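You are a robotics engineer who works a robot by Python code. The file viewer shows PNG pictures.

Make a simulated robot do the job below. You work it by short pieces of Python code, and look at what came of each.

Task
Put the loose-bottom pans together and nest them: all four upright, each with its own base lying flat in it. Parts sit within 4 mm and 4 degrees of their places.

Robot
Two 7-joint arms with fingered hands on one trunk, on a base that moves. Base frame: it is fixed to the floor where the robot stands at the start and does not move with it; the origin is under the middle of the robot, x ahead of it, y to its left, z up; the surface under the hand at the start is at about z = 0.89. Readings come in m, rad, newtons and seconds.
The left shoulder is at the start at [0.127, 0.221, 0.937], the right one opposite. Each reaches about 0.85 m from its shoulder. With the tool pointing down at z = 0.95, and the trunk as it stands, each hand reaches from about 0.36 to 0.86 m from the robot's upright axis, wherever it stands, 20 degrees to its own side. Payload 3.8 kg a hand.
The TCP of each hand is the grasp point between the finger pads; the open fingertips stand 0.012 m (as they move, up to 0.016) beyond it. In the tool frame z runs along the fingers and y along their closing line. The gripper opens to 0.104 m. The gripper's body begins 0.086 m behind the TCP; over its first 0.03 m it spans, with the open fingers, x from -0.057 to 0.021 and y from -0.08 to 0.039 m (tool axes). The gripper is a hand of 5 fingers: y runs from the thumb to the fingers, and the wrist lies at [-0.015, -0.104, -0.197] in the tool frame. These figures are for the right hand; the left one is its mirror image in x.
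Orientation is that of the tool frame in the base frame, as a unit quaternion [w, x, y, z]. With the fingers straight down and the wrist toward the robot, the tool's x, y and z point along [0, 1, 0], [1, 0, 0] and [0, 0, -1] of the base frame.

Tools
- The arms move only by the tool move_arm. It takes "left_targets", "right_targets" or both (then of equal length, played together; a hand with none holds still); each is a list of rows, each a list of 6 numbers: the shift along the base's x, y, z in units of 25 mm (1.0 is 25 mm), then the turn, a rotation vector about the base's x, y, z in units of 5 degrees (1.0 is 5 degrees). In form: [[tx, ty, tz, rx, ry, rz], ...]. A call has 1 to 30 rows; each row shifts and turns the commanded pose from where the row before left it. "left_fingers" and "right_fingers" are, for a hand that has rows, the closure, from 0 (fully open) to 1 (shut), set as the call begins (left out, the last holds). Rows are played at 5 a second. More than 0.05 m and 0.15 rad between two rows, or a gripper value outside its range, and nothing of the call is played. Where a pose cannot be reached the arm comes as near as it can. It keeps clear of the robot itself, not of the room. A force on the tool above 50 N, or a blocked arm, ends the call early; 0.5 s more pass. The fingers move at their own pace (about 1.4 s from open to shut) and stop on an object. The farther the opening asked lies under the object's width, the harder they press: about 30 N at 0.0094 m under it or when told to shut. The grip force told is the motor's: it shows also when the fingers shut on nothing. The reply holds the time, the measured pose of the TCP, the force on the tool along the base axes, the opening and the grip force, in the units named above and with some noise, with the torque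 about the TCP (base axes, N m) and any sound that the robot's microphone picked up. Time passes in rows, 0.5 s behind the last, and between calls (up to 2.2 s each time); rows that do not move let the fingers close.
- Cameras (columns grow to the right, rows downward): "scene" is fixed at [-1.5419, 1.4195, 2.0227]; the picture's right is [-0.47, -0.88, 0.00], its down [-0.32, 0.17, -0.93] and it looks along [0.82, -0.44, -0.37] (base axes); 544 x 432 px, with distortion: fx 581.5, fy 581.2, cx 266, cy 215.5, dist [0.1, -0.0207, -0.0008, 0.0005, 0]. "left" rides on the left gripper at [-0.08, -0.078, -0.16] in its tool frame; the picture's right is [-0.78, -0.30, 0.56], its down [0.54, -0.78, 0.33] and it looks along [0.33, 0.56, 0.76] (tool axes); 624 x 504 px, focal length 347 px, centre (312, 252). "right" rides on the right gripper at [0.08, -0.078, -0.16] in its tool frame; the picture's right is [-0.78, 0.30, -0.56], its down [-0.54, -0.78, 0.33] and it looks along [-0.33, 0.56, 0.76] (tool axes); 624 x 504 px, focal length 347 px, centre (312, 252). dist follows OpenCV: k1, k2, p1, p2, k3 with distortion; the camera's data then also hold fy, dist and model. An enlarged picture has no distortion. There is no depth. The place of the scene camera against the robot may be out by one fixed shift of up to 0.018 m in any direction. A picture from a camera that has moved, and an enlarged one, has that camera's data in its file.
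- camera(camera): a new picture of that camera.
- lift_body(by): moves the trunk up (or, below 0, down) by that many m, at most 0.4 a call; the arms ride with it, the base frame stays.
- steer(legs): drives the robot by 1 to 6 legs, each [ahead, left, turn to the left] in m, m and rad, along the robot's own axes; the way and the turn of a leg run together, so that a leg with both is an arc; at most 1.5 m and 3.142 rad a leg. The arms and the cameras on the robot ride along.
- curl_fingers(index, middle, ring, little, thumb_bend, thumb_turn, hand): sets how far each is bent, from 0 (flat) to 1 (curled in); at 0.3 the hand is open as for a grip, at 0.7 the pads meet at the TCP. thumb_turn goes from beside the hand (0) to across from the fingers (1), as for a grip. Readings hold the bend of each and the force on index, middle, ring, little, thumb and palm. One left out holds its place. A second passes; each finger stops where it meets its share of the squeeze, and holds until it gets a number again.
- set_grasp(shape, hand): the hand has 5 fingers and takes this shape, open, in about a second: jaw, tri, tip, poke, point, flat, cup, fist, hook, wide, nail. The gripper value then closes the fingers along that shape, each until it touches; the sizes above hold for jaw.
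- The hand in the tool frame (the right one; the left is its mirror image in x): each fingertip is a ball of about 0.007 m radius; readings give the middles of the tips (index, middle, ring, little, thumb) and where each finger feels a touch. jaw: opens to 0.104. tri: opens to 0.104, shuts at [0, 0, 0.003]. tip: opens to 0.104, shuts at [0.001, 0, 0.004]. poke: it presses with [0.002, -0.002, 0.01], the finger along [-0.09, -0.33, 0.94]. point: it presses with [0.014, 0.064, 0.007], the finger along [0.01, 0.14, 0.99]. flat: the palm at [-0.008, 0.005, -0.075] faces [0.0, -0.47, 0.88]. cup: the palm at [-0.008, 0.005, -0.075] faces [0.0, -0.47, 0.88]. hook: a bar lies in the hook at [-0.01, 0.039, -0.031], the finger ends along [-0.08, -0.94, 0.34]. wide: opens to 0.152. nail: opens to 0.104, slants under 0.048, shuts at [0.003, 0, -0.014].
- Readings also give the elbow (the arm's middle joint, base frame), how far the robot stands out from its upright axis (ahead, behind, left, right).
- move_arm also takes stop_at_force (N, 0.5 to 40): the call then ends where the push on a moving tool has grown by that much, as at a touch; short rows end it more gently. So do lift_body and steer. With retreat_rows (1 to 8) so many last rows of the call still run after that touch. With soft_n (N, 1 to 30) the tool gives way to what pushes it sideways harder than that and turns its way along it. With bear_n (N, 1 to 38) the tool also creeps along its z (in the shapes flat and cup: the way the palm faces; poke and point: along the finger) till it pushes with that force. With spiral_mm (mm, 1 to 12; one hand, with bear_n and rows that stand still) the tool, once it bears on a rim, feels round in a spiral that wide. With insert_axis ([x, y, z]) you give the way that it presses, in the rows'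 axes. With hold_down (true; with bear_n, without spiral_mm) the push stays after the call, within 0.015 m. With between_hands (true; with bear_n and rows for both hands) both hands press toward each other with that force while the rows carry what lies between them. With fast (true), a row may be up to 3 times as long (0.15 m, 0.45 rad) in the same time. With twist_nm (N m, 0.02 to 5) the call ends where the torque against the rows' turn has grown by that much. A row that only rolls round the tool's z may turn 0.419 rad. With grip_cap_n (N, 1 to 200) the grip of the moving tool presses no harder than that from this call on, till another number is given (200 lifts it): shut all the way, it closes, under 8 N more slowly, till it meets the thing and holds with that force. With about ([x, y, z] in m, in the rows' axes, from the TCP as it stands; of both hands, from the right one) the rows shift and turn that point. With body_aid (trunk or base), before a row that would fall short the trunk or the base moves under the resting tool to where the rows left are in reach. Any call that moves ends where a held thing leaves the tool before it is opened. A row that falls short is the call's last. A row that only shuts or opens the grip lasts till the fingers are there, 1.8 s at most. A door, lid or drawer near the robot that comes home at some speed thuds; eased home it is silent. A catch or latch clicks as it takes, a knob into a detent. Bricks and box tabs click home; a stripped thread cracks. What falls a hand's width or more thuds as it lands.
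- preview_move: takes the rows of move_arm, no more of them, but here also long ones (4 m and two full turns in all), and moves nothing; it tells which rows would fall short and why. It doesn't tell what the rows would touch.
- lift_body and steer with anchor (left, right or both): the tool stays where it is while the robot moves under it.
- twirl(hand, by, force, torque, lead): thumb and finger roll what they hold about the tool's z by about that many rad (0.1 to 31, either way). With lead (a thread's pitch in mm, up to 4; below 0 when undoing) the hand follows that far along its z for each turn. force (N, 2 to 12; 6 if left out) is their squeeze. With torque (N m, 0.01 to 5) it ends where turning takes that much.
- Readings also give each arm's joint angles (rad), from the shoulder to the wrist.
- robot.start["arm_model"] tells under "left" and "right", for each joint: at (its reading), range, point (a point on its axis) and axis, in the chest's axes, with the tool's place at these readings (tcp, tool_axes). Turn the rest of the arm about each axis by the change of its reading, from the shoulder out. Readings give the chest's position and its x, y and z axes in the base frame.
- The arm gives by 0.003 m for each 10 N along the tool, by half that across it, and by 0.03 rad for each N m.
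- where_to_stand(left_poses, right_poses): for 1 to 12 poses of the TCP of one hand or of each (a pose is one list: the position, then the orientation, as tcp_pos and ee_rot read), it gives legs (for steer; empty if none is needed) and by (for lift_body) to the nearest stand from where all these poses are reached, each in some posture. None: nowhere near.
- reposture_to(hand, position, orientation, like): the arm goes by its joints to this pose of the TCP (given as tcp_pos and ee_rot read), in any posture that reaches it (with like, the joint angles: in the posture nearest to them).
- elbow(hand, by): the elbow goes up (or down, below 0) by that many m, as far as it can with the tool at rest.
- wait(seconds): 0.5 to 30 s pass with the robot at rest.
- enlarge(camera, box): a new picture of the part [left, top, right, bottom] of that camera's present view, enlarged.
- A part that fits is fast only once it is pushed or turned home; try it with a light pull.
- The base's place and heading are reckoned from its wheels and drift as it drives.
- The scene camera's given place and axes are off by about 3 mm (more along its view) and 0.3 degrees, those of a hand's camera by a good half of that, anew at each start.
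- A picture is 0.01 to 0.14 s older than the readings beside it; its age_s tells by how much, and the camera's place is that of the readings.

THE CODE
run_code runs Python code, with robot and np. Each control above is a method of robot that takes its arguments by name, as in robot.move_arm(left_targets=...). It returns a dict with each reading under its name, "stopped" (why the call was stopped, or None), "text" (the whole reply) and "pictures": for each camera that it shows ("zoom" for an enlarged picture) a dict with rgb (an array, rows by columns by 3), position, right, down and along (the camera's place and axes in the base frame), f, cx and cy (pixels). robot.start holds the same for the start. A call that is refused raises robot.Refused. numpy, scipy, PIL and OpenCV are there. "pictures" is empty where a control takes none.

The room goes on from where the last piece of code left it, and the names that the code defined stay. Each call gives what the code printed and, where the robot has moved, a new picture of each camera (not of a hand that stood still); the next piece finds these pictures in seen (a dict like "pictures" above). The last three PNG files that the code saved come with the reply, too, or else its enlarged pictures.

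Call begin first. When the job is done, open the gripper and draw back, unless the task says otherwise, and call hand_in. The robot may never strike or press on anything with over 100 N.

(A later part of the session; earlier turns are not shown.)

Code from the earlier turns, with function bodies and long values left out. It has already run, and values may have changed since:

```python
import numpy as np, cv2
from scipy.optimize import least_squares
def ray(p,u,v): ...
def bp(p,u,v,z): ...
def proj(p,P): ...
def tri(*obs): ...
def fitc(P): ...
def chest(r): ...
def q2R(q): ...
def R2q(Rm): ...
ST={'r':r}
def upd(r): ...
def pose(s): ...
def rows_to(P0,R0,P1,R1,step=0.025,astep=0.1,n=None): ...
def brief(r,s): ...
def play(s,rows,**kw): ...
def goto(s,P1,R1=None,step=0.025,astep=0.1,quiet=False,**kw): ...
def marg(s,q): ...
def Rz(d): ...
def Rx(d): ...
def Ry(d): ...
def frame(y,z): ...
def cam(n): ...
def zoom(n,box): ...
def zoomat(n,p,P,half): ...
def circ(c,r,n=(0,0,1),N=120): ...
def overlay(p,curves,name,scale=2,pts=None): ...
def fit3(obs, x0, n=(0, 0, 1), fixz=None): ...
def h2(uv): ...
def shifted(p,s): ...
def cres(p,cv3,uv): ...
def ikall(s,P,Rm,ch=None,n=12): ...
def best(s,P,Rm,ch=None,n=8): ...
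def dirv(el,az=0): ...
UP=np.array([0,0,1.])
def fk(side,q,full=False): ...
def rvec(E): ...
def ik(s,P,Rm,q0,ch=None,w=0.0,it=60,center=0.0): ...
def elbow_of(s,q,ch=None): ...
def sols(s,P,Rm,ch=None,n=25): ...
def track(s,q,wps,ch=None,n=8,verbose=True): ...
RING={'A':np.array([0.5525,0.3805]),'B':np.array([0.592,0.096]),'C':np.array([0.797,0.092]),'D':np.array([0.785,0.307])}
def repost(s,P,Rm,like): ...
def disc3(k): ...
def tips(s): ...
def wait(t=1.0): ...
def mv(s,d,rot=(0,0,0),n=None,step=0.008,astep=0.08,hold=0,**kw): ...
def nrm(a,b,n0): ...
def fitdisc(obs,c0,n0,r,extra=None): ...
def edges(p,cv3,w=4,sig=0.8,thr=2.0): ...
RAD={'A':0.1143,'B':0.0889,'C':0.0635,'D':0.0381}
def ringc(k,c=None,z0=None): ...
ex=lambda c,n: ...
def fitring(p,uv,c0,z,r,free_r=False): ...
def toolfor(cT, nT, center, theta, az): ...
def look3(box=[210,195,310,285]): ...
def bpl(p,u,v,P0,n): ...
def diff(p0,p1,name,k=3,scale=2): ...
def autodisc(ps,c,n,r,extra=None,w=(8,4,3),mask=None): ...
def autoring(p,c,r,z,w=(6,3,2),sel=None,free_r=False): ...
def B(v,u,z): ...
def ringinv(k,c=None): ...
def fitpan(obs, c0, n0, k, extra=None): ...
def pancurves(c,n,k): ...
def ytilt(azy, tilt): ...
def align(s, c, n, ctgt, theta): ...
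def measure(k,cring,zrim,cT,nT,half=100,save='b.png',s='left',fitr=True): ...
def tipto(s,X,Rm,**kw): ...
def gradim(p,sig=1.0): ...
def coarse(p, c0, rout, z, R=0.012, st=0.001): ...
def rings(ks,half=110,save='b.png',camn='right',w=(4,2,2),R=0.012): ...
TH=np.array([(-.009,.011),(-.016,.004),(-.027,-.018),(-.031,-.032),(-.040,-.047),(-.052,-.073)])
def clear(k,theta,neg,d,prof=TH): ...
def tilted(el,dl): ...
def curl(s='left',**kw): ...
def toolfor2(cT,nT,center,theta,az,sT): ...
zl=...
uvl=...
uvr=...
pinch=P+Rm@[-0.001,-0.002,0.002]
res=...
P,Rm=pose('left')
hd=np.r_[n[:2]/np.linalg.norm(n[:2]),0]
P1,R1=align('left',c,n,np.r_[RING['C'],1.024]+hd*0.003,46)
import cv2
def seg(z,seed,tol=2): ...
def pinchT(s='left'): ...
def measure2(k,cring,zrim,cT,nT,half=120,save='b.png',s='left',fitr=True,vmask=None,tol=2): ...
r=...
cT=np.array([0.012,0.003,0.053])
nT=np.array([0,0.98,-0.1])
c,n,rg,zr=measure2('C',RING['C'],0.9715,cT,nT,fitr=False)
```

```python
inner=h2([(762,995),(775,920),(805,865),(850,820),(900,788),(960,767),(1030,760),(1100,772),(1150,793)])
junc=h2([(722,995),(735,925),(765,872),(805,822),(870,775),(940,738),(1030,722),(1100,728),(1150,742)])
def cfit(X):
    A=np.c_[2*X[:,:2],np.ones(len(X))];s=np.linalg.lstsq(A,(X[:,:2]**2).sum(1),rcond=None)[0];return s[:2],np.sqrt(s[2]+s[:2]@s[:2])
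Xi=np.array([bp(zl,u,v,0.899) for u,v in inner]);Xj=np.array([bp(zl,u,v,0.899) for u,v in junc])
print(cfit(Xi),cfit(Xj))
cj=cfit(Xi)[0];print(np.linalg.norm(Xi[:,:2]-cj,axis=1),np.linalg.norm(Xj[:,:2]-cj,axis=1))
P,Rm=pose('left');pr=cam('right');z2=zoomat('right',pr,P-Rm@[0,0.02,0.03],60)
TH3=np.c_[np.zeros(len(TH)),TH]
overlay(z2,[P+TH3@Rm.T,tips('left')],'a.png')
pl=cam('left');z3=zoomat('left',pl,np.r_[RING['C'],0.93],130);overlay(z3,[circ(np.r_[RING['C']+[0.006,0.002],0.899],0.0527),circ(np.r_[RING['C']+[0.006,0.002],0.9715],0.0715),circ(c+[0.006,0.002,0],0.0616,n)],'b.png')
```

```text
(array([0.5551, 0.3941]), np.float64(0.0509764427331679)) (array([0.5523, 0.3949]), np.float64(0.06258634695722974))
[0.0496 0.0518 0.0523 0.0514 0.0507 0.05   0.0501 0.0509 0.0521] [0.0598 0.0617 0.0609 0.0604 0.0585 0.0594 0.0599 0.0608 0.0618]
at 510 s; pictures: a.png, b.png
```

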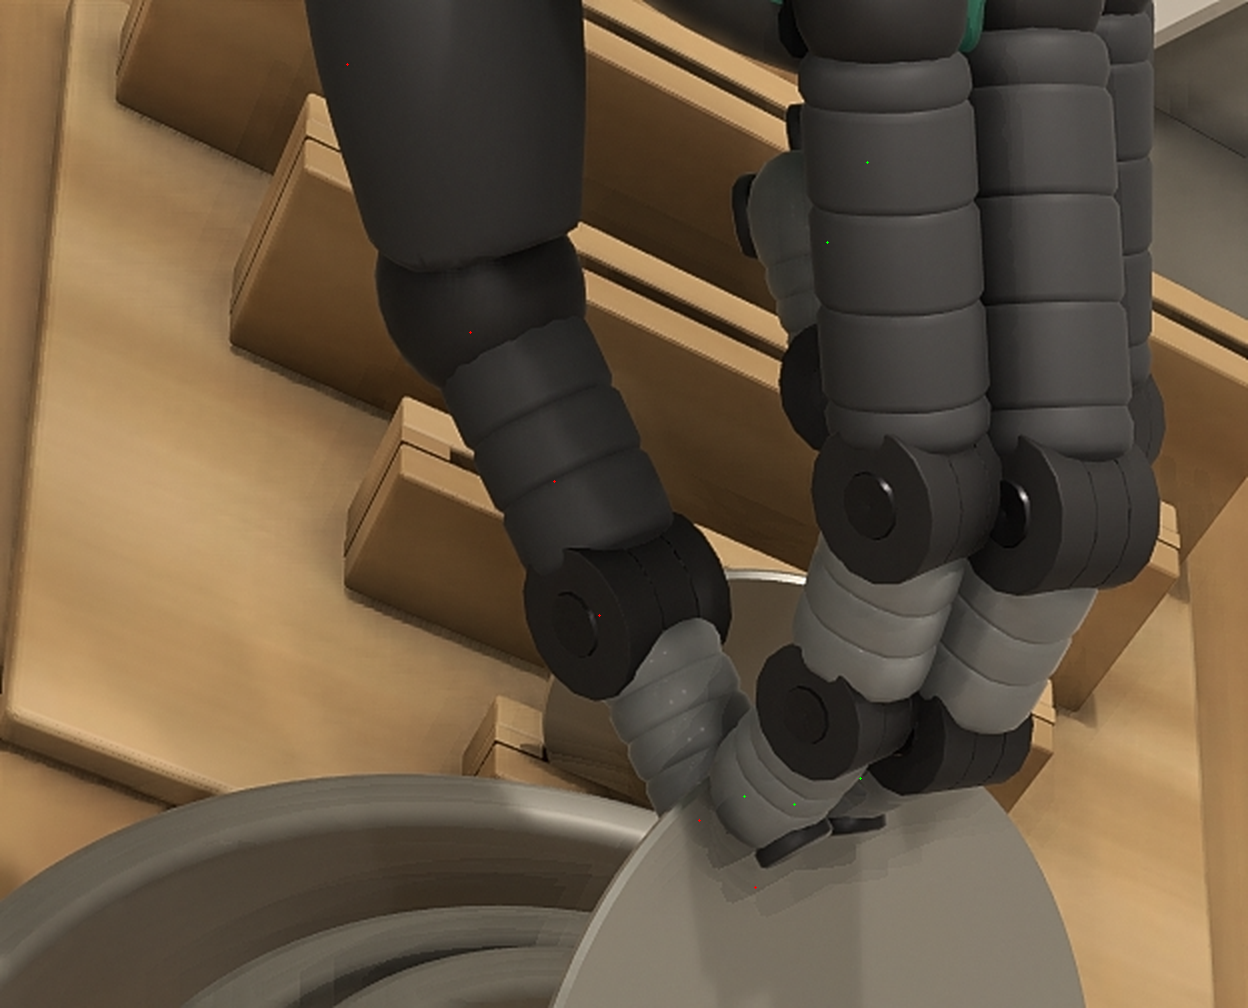

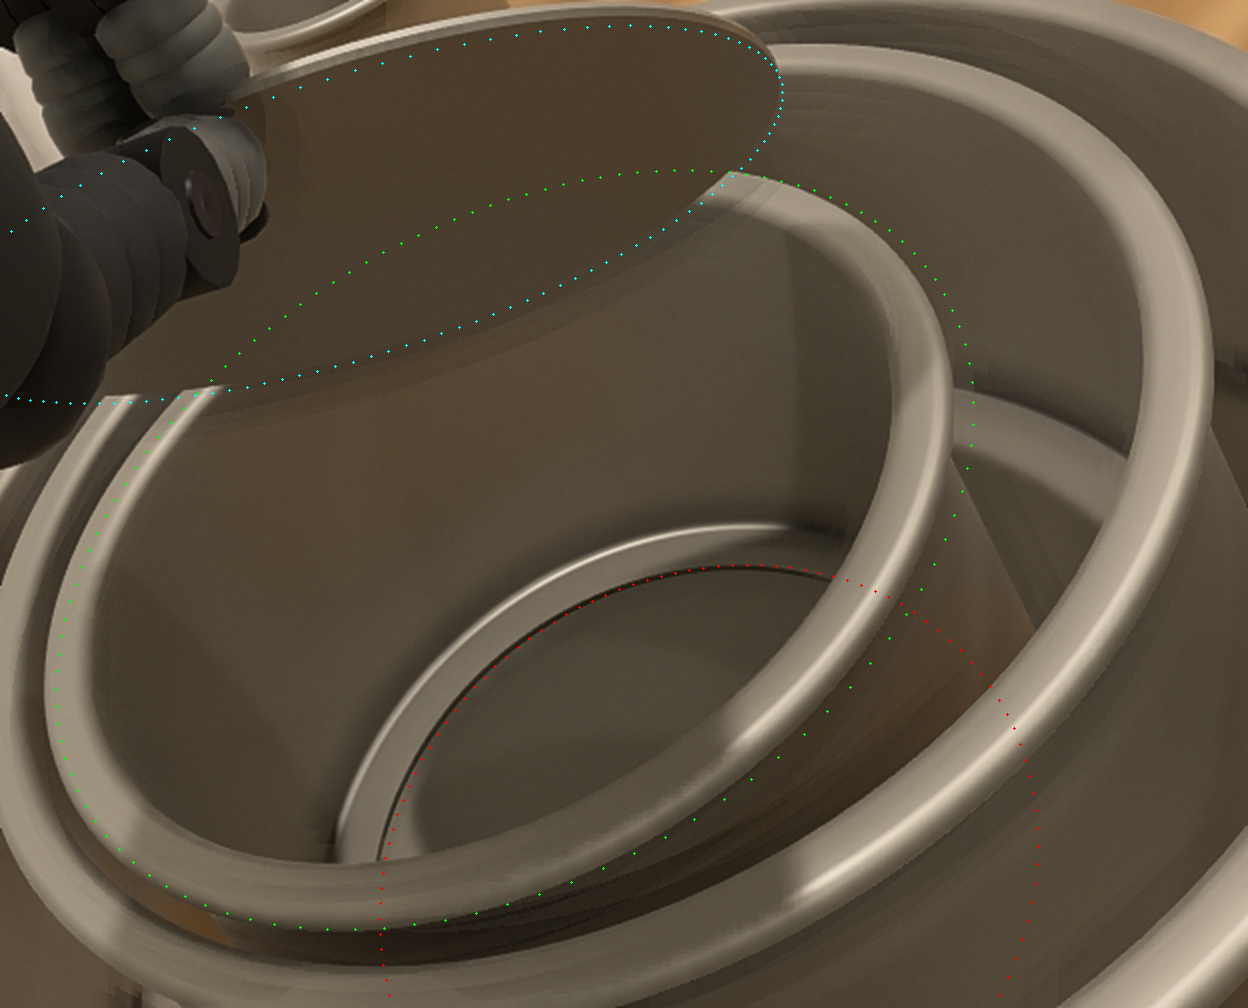

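```python
def bpT(p,uv,x,s='left'):
    P,Rm=pose(s);o,d=np.array(p['position']),None
    X=bp(p,uv[0],uv[1],0.9);d=X-o;o=Rm.T@(o-P);d=Rm.T@d;return o+d*(x-o[0])/d[0]
print('IP left',bpT(z3,h2([(203,200)])[0],-0.009))
for nm,uv,x in (('IP',(575,622),-0.009),('MCP',(482,295),0),('idx tip',(765,793),-0.0044),('idx DIP',(808,713),-0.012),('idx PIP',(868,505),-0.012),('meta',(445,0),0)):
    print(nm,bpT(z2,h2([uv])[0],x))
print(ST['r']['left_fingertips'])
overlay(pl,[],'a.png')
```

```text
IP left [-0.009  -0.0182 -0.0213]
IP [-0.009  -0.0236 -0.0189]
MCP [ 0.     -0.0377 -0.0508]
idx tip [-0.0044 -0.0029 -0.0011]
idx DIP [-0.012   0.0096 -0.0123]
idx PIP [-0.012   0.02   -0.0341]
meta [ 0.     -0.0372 -0.0791]
[[-0.0044, 0.0011, -0.0003], [0.0079, 0.0022, -0.0007], [0.0248, -0.0071, -0.0547], [0.0364, -0.0084, -0.0617], [-0.0002, -0.009, 0.0006]]
at 510 s; pictures: a.png
```

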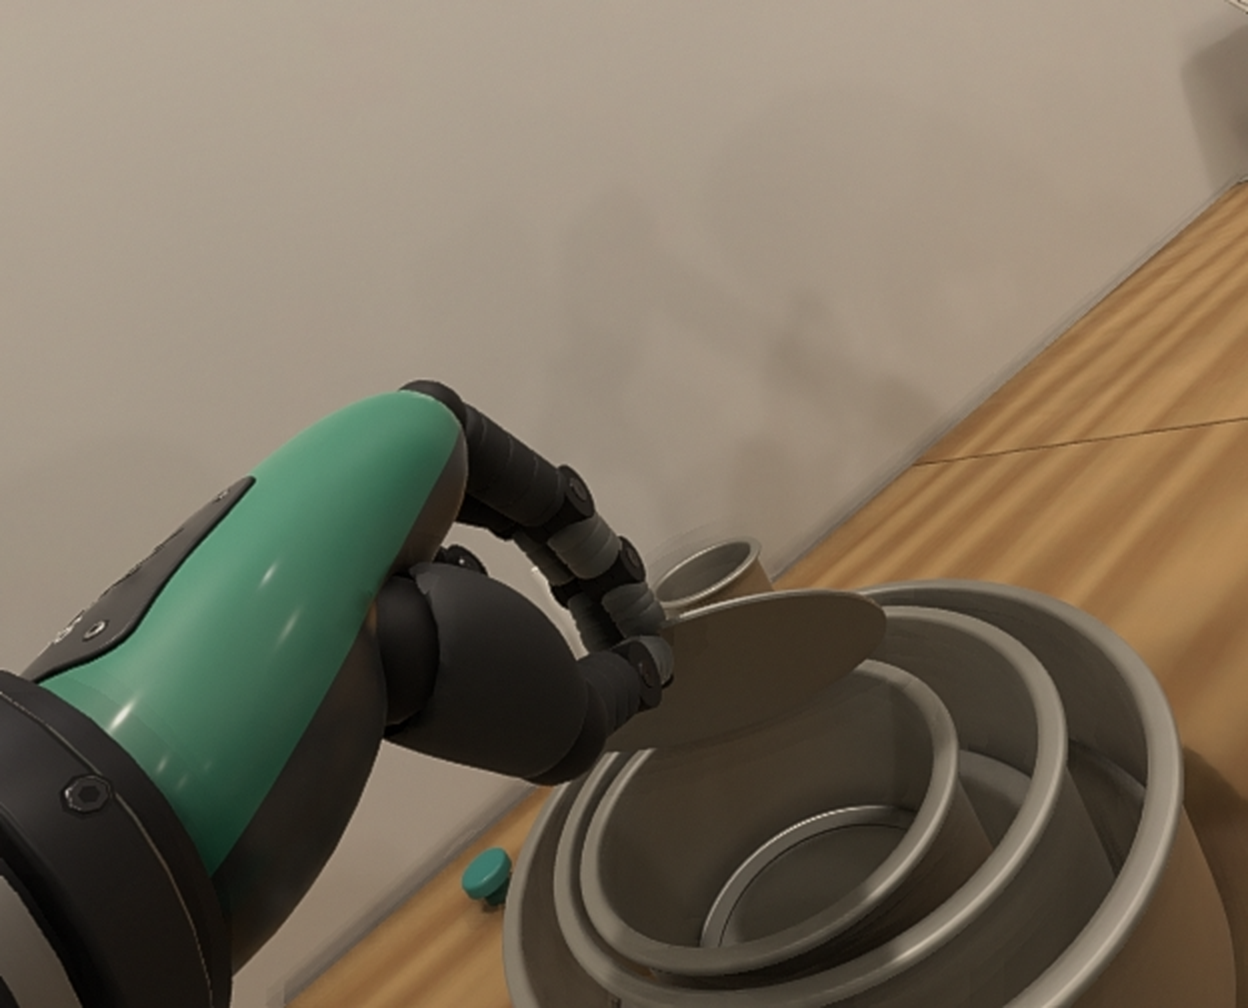

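```python
def rel(c,n,ring,k):
    rd=RAD[k]-0.0019;hd=n[:2]/np.linalg.norm(n[:2]);d=c[:2]-ring;cv=circ(c,rd,n,360);low=cv[cv[:,2].argmin()]
    return dict(tilt=np.degrees(np.arccos(n[2])).round(1),az=np.degrees(np.arctan2(n[1],n[0])).round(1),along=round(1000*d@hd,1),lat=round(1000*d@[-hd[1],hd[0]],1),lowz=low[2].round(4),radial=round(1000*np.hypot(*(low[:2]-ring)),1))
def joint(k,cT,nT,ringR,ringL,zrim,halfR=120,halfL=170,save=True,w=(5,3,2),maskL=None,maskR=None):
    # disc pose in the tool from both hand cameras; the right camera gets its own shift against the left hand
    P,Rm=pose('left');rd=RAD[k]-0.0019
    pr=cam('right');zr=zoomat('right',pr,np.r_[ringR,zrim],halfR);pl=cam('left');zl=zoomat('left',pl,np.r_[ringL,zrim+0.01],halfL)
    xr=autoring(zr,ringR,RAD[k]+0.008,zrim,w=(5,3,2));xl=autoring(zl,ringL,RAD[k]+0.008,zrim,w=(6,3,2))
    pinch=P+Rm@pinchT();pr_=pinch+SHR
    cr,nr,mr=autodisc([zr],P+Rm@cT+SHR,Rm@nT,rd,extra=lambda c,n:[((pr_-c)@n)*300],w=w,mask=maskR)
    cl,nl,ml=autodisc([zl],P+Rm@cT,nr,rd,extra=lambda c,n:[((pinch-c)@n)*300]+list((n-nr)*100)+list((c-(cr-SHR))*300),w=w,mask=maskL)
    print('R ring',xr[0],round(xr[2],2),'disc',cr,round(mr,2),rel(cr,nr,xr[0],k))
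    print('L ring',xl[0],round(xl[2],2),'disc',cl,round(ml,2),rel(cl,nl,xl[0],k))
    print('tool R',Rm.T@(cr-SHR-P),Rm.T@nr,'L',Rm.T@(cl-P),Rm.T@nl)
    if save:
        overlay(zr,[circ(cr,rd,nr),circ(np.r_[xr[0],zrim],RAD[k]+0.008),circ(np.r_[xr[0],zrim-0.0725],RAD[k]-0.011)],'a.png')
        overlay(zl,[circ(cl,rd,nl),circ(np.r_[xl[0],zrim],RAD[k]+0.008),circ(np.r_[xl[0],zrim-0.0725],RAD[k]-0.011)],'b.png')
    return cr,nr,xr[0],cl,nl,xl[0]
P,Rm=pose('left');SHR=Rm@[0,-0.003,0]
cT=Rm.T@(c-SHR-P);nT=Rm.T@n
cr,nr,rR,cl,nl,rL=joint('C',cT,nT,RING['C'],RING['C']+[0.006,0.004],0.9715)
```

```text
R ring [0.5447 0.3935] 0.23 disc [0.5406 0.39   1.0127] 0.11 {'tilt': np.float64(45.7), 'az': np.float64(-27.1), 'along': np.float64(-2.0), 'lat': np.float64(-5.0), 'lowz': np.float64(0.9686), 'radial': np.float64(41.3)}
L ring [0.5515 0.3953] 0.2 disc [0.5427 0.3911 1.0162] 0.23 {'tilt': np.float64(45.8), 'az': np.float64(-26.7), 'along': np.float64(-6.0), 'lat': np.float64(-7.7), 'lowz': np.float64(0.972), 'radial': np.float64(37.7)}
tool R [ 0.0046 -0.0038  0.0554] [-0.0547  0.9983  0.019 ] L [ 0.0061 -0.0032  0.0537] [-0.0491  0.9986  0.0197]
at 510 s; pictures: a.png, b.png
```

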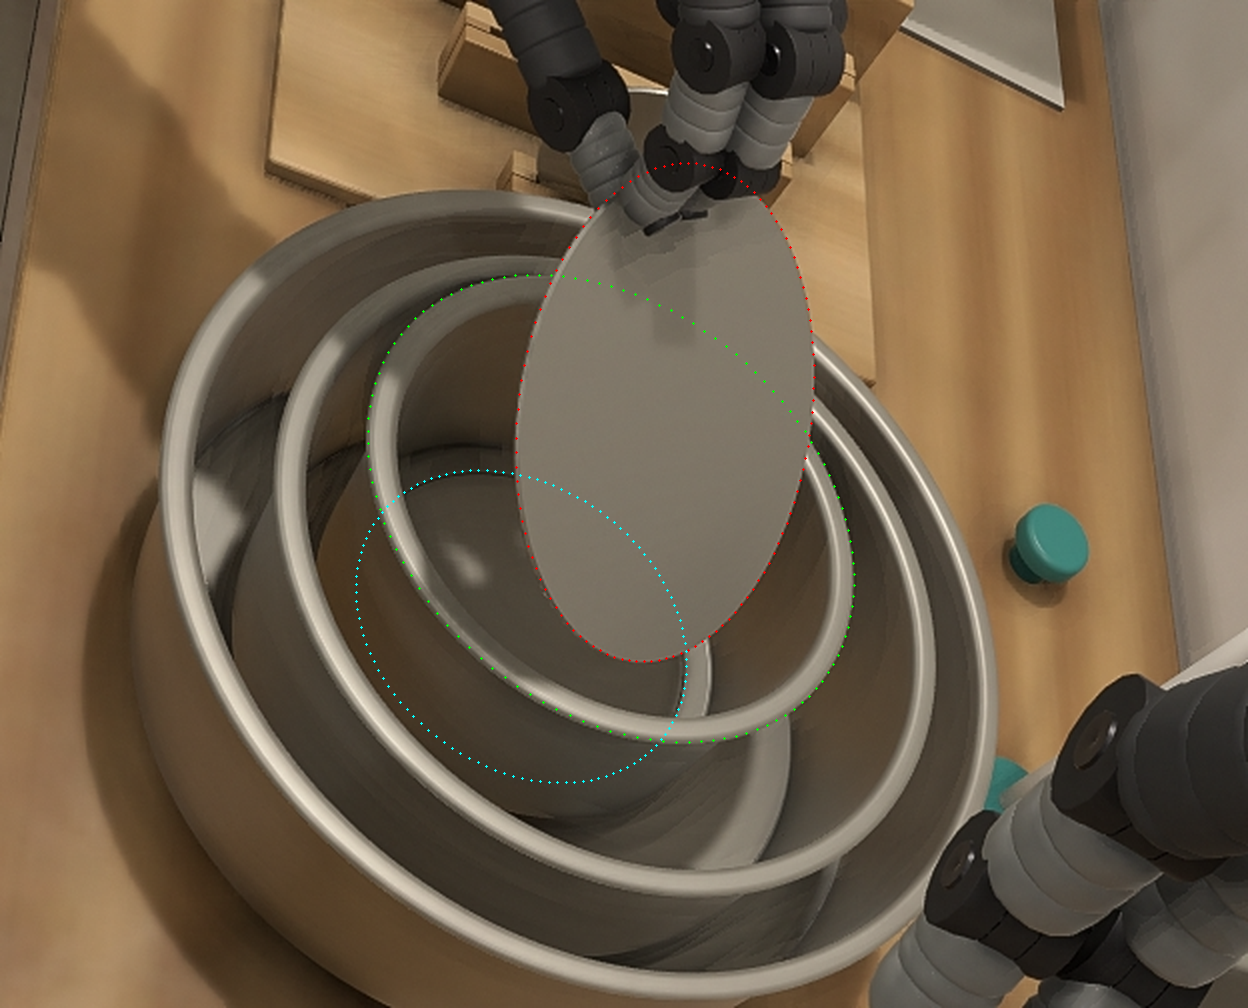

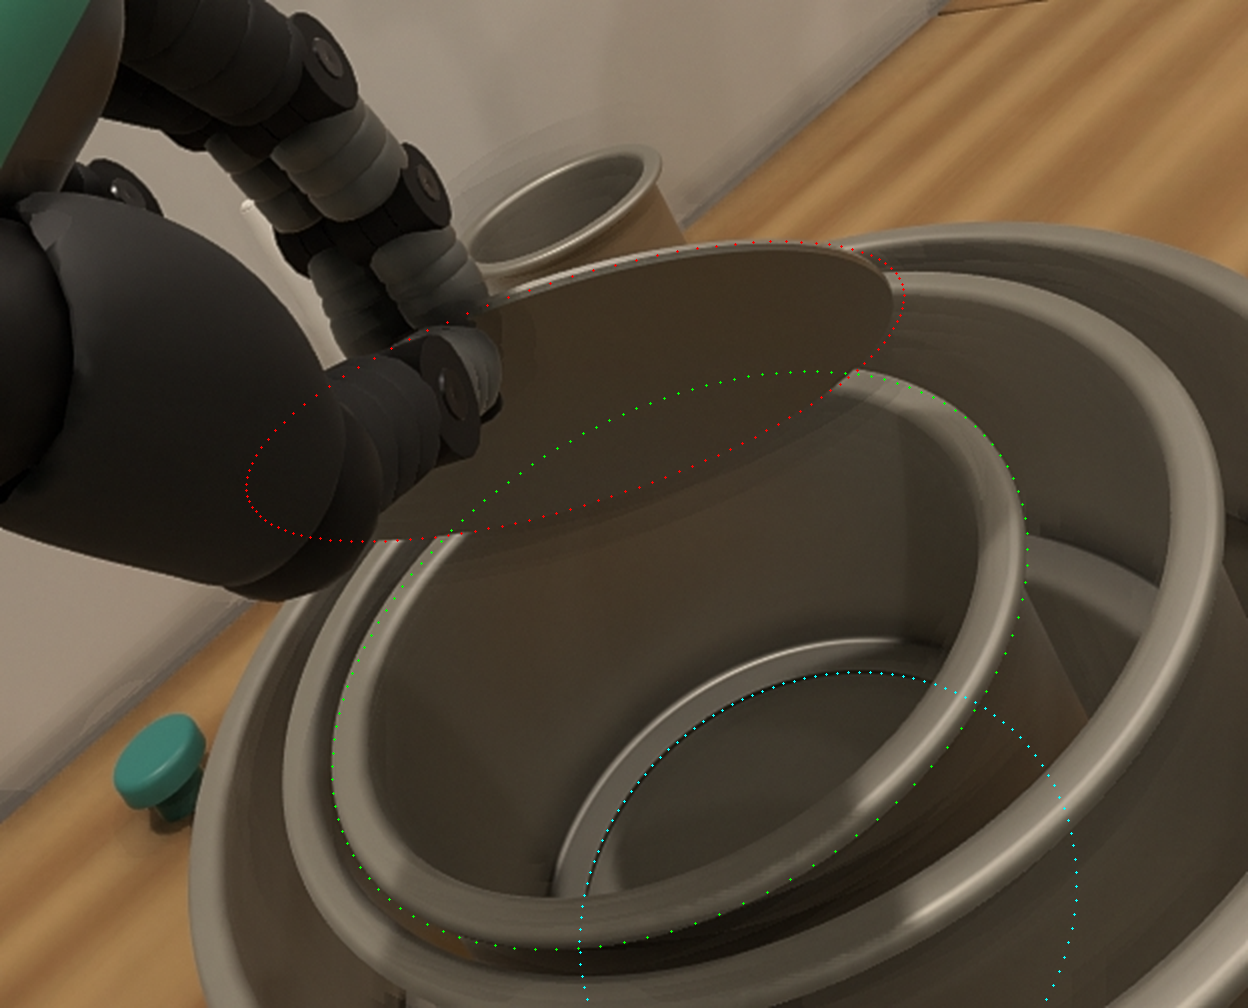

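```python
P,Rm=pose('left');cT=Rm.T@(cr-SHR-P);nT=Rm.T@nr
hd=np.r_[nr[:2]/np.linalg.norm(nr[:2]),0];lt=np.cross(UP,hd)
c0=cr-SHR
P1,R1=align('left',c0,nr,c0+hd*0.006+lt*0.0055-UP*0.012,44)
r=goto('left',P1,R1,step=0.004,astep=0.02)
r=mv('left',[0,0,-0.022],step=0.004,stop_at_force=2)
print(np.array(r['left_fingertips'])[[0,1,4]].tolist())
cr,nr,rR,cl,nl,rL=joint('C',cT,nT,rR,rL,0.9715)
```

```text
left t 511.3 pos [0.5182, 0.4113, 1.0448] q [0.379, 0.782, 0.474, 0.14] F [0.3, 0.6, -1.4] T [0.0, 0.05, 0.01] w 0.0 gf 11.9 ff [7.9, 3.9, 0.0, 0.1, 11.9, 0.0] J [1.129, 1.243, -1.717, 1.845, 1.086, 0.407, 0.281] stopped None
   >> ["left joints allow a turn about the tool's z of: [4.712, -0.175]"]
   err mm [-0.072  -0.5096  1.2937] deg [-0.0755  0.0214 -0.1639]
left t 512.9 pos [0.5167, 0.4101, 1.0215] q [0.378, 0.782, 0.475, 0.141] F [0.0, 0.6, -0.4] T [0.01, 0.0, 0.05] w 0.0 gf 11.1 ff [8.1, 4.0, 0.0, 0.0, 12.0, 0.0] J [1.086, 1.204, -1.721, 1.789, 1.082, 0.452, 0.262] stopped None
   >> ["left joints allow a turn about the tool's z of: [4.538, -1.047]"]
[[-0.0044, 0.0011, -0.0003], [0.0079, 0.0022, -0.0007], [-0.0012, -0.0086, 0.0014]]
R ring [0.5447 0.3937] 0.29 disc [0.5467 0.3868 0.9844] 0.15 {'tilt': np.float64(45.1), 'az': np.float64(-26.5), 'along': np.float64(4.9), 'lat': np.float64(-5.3), 'lowz': np.float64(0.9408), 'radial': np.float64(48.7)}
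L ring [0.5517 0.3941] 0.29 disc [0.546  0.3919 0.9837] 0.17 {'tilt': np.float64(44.1), 'az': np.float64(-27.1), 'along': np.float64(-4.1), 'lat': np.float64(-4.6), 'lowz': np.float64(0.9408), 'radial': np.float64(40.4)}
tool R [0.0006 0.0014 0.0531] [-0.044   0.9984  0.0353] L [ 0.0046 -0.004   0.0508] [-0.0537  0.9984  0.0196]
at 513 s; pictures: scene, left, a.png, b.png
```

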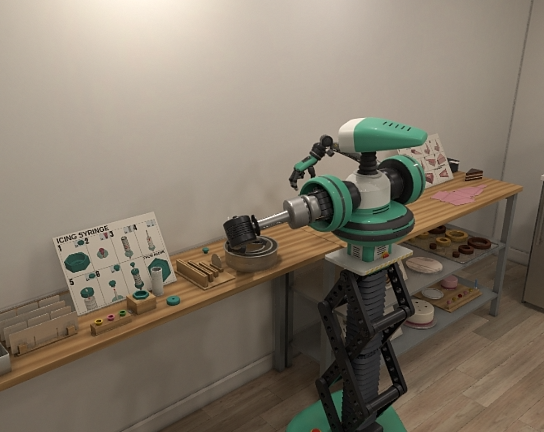

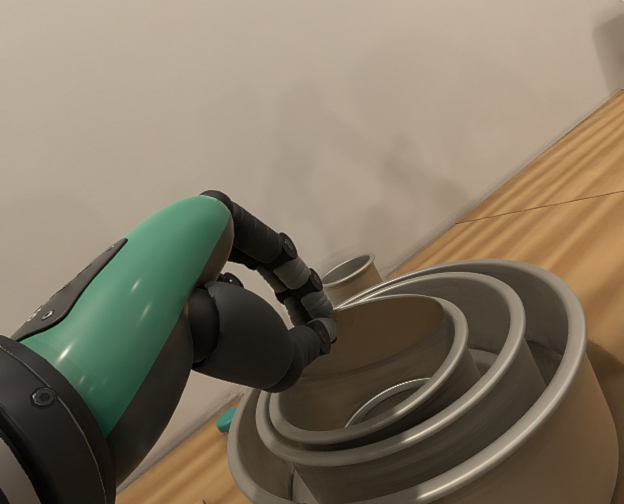

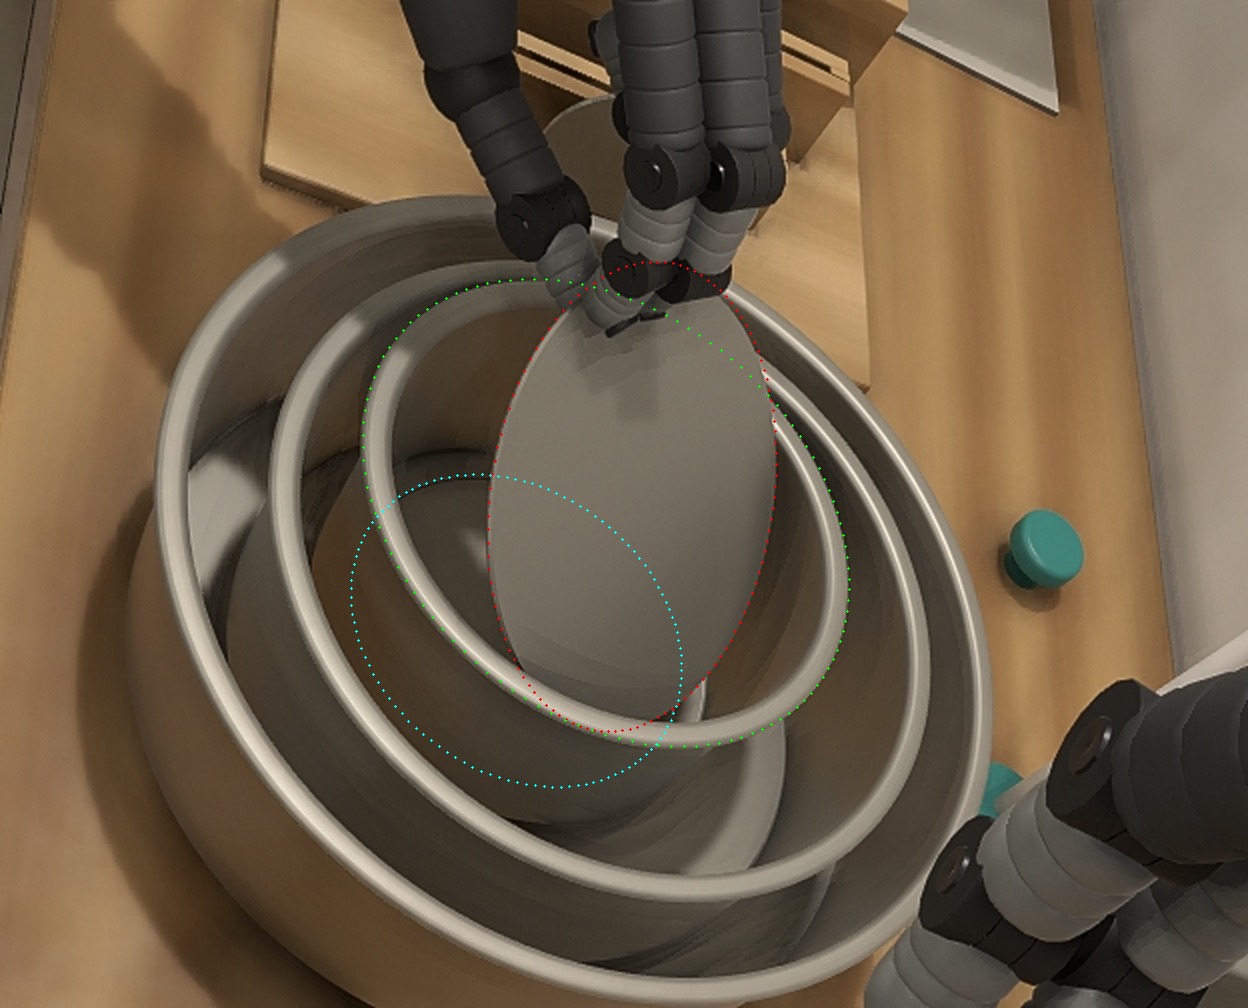

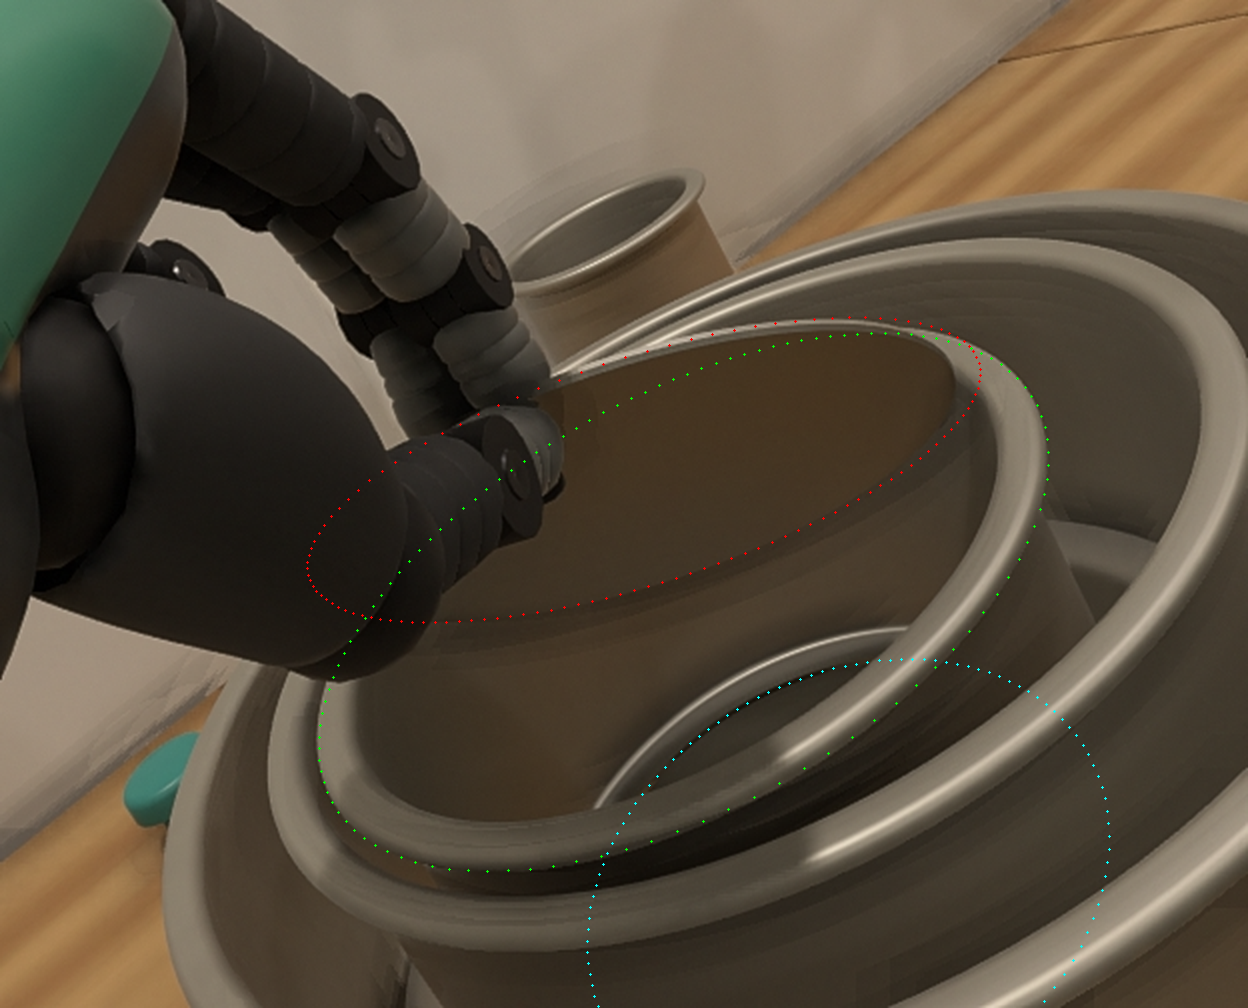

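```python
cT=np.array([0.006,-0.0035,0.0545]);nT=np.array([-0.054,0.9984,0.019])
r=mv('left',lt*0.002+hd*0.002,n=2)
r=mv('left',[0,0,-0.022],step=0.003,stop_at_force=2)
print(np.array(r['left_fingertips'])[[0,1,4]].tolist(),r['left_touch'])
def look(k,zrim,cT,nT,halfR=100,halfL=170):
    global rR,rL
    P,Rm=pose('left');rd=RAD[k]-0.0019
    pr=cam('right');zr=zoomat('right',pr,np.r_[rR,zrim],halfR);pl=cam('left');zl=zoomat('left',pl,np.r_[rL,zrim],halfL)
    xr=autoring(zr,rR,RAD[k]+0.008,zrim,w=(6,3,2));xl=autoring(zl,rL,RAD[k]+0.008,zrim,w=(6,3,2))
    c=P+Rm@cT;n=Rm@nT
    print('R ring',xr[0],'moved',np.round((xr[0]-rR)*1000,1),rel(c+SHR,n,xr[0],k));print('L ring',xl[0],'moved',np.round((xl[0]-rL)*1000,1),rel(c,n,xl[0],k))
    rR,rL=xr[0],xl[0]
    overlay(zr,[circ(c+SHR,rd,n),circ(np.r_[xr[0],zrim],RAD[k]+0.008),circ(np.r_[xr[0],zrim-0.0725],RAD[k]-0.011)],'a.png')
    overlay(zl,[circ(c,rd,n),circ(np.r_[xl[0],zrim],RAD[k]+0.008),circ(np.r_[xl[0],zrim-0.0725],RAD[k]-0.011)],'b.png')
    return zr,zl
zr,zl=look('C',0.9715,cT,nT)
```

```text
left t 513.7 pos [0.5201, 0.4109, 1.0217] q [0.378, 0.783, 0.474, 0.14] F [-0.5, -0.2, -0.1] T [0.03, 0.02, 0.01] w 0.0 gf 12.5 ff [8.1, 3.9, 0.0, 0.0, 12.0, 0.1] J [1.091, 1.201, -1.723, 1.782, 1.077, 0.449, 0.271] stopped None
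   >> ["left joints allow a turn about the tool's z of: [4.538, -1.047]"]
left t 515.8 pos [0.5192, 0.4112, 1.0005] q [0.379, 0.782, 0.474, 0.14] F [0.3, 0.2, -0.3] T [0.02, 0.03, 0.03] w 0.0 gf 12.1 ff [7.9, 3.9, 0.0, 0.0, 11.9, 0.1] J [1.049, 1.159, -1.726, 1.724, 1.07, 0.492, 0.258] stopped None
   >> ["left joints allow a turn about the tool's z of: [4.538, -1.047]"]
[[-0.0044, 0.0011, -0.0003], [0.0079, 0.0022, -0.0007], [-0.0012, -0.0086, 0.0014]] [[-0.0047, -0.0018, -0.0011], [0.0076, -0.0007, -0.0006], None, None, [-0.0012, -0.0042, 0.0013]]
R ring [0.5447 0.3938] moved [0.1 0.1] {'tilt': np.float64(44.0), 'az': np.float64(-27.2), 'along': np.float64(4.7), 'lat': np.float64(1.5), 'lowz': np.float64(0.9155), 'radial': np.float64(49.1)}
L ring [0.5517 0.394 ] moved [ 0.1 -0. ] {'tilt': np.float64(44.0), 'az': np.float64(-27.2), 'along': np.float64(0.7), 'lat': np.float64(-1.8), 'lowz': np.float64(0.9176), 'radial': np.float64(45.1)}
at 516 s; pictures: scene, left, a.png, b.png
```

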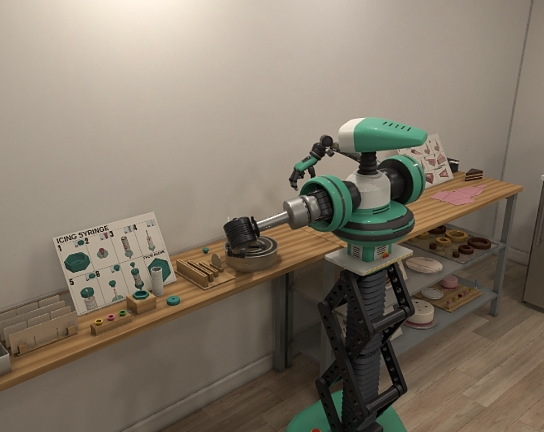

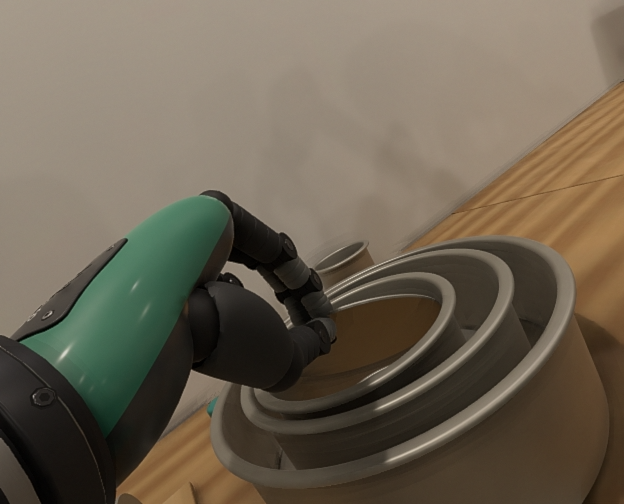

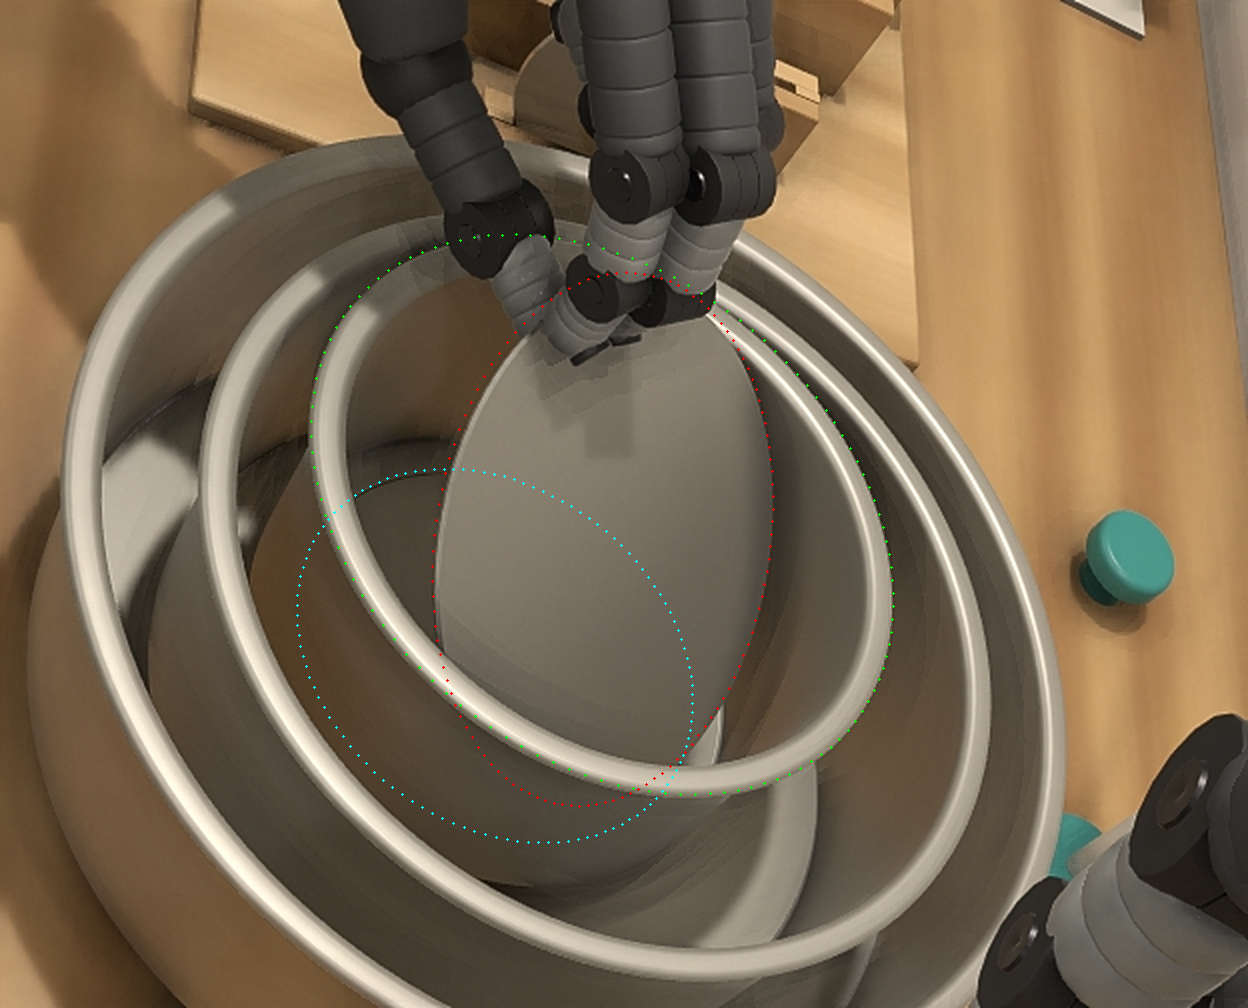

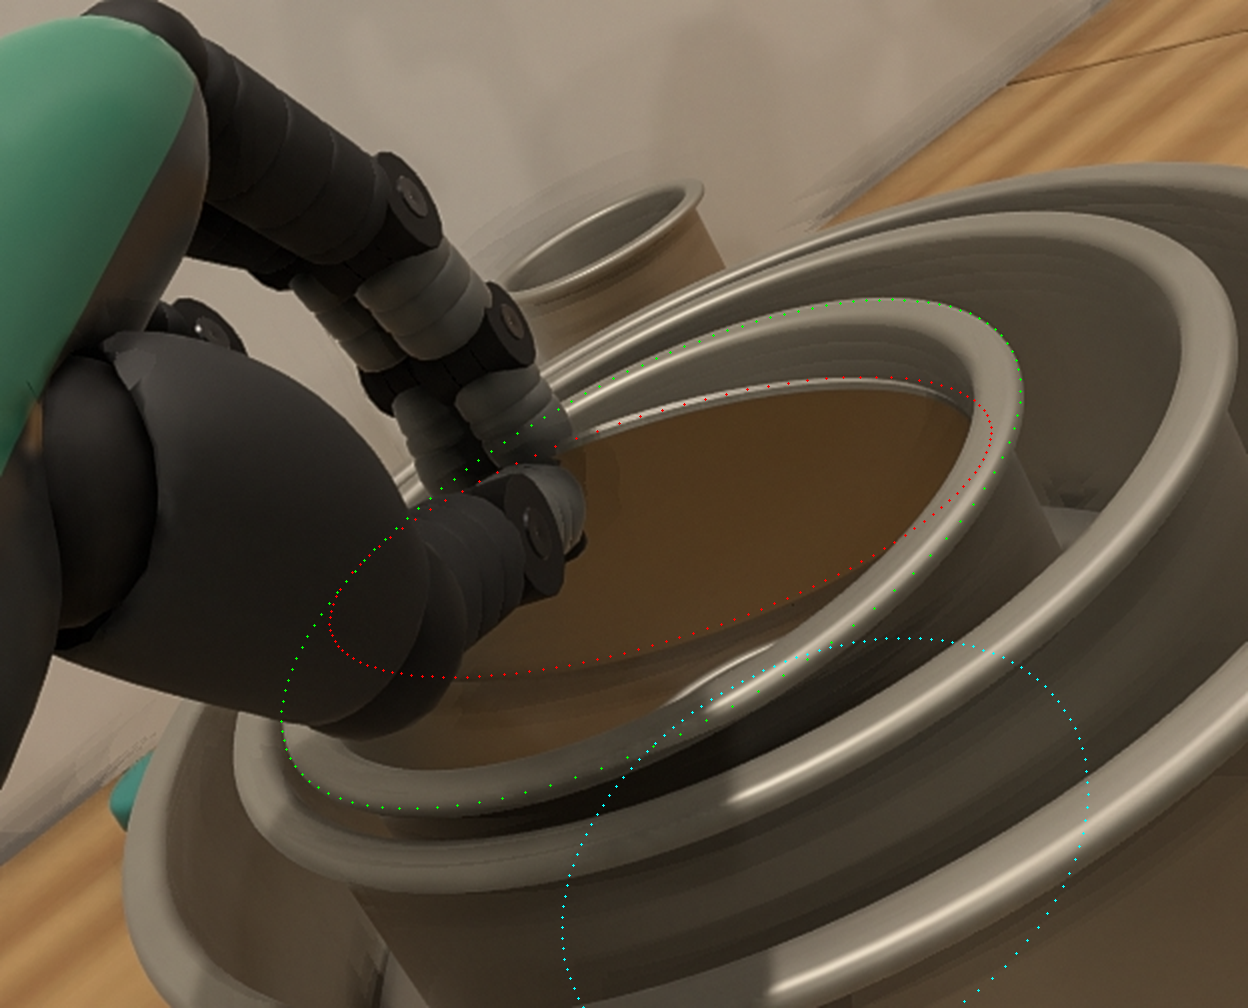

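```python
r=mv('left',hd*0.007+[0,0,-0.009],n=6,hold=1,stop_at_force=2)
print(np.array(r['left_fingertips'])[[0,1,4]].tolist(),r['left_touch'])
zr,zl=look('C',0.9715,cT,nT)
```

```text
left t 517.4 pos [0.5251, 0.4086, 0.9914] q [0.379, 0.782, 0.474, 0.141] F [-0.3, -0.7, 0.2] T [-0.03, 0.02, -0.03] w 0.0 gf 12.4 ff [8.1, 3.8, 0.1, 0.1, 12.2, 0.0] J [1.061, 1.119, -1.758, 1.681, 1.089, 0.513, 0.25] stopped None
   >> ["left joints allow a turn about the tool's z of: [4.538, -1.047]"]
[[-0.0044, 0.0011, -0.0003], [0.0079, 0.0022, -0.0007], [-0.0012, -0.0086, 0.0014]] [[-0.0055, -0.0021, -0.0009], [0.007, -0.0014, -0.0014], None, None, [-0.0017, -0.0037, 0.0021]]
R ring [0.5461 0.3931] moved [ 1.3 -0.7] {'tilt': np.float64(43.9), 'az': np.float64(-27.2), 'along': np.float64(9.7), 'lat': np.float64(2.0), 'lowz': np.float64(0.9065), 'radial': np.float64(54.1)}
L ring [0.5524 0.3945] moved [0.6 0.5] {'tilt': np.float64(43.9), 'az': np.float64(-27.2), 'along': np.float64(6.9), 'lat': np.float64(-2.0), 'lowz': np.float64(0.9086), 'radial': np.float64(51.2)}
at 517 s; pictures: scene, left, a.png, b.png
```

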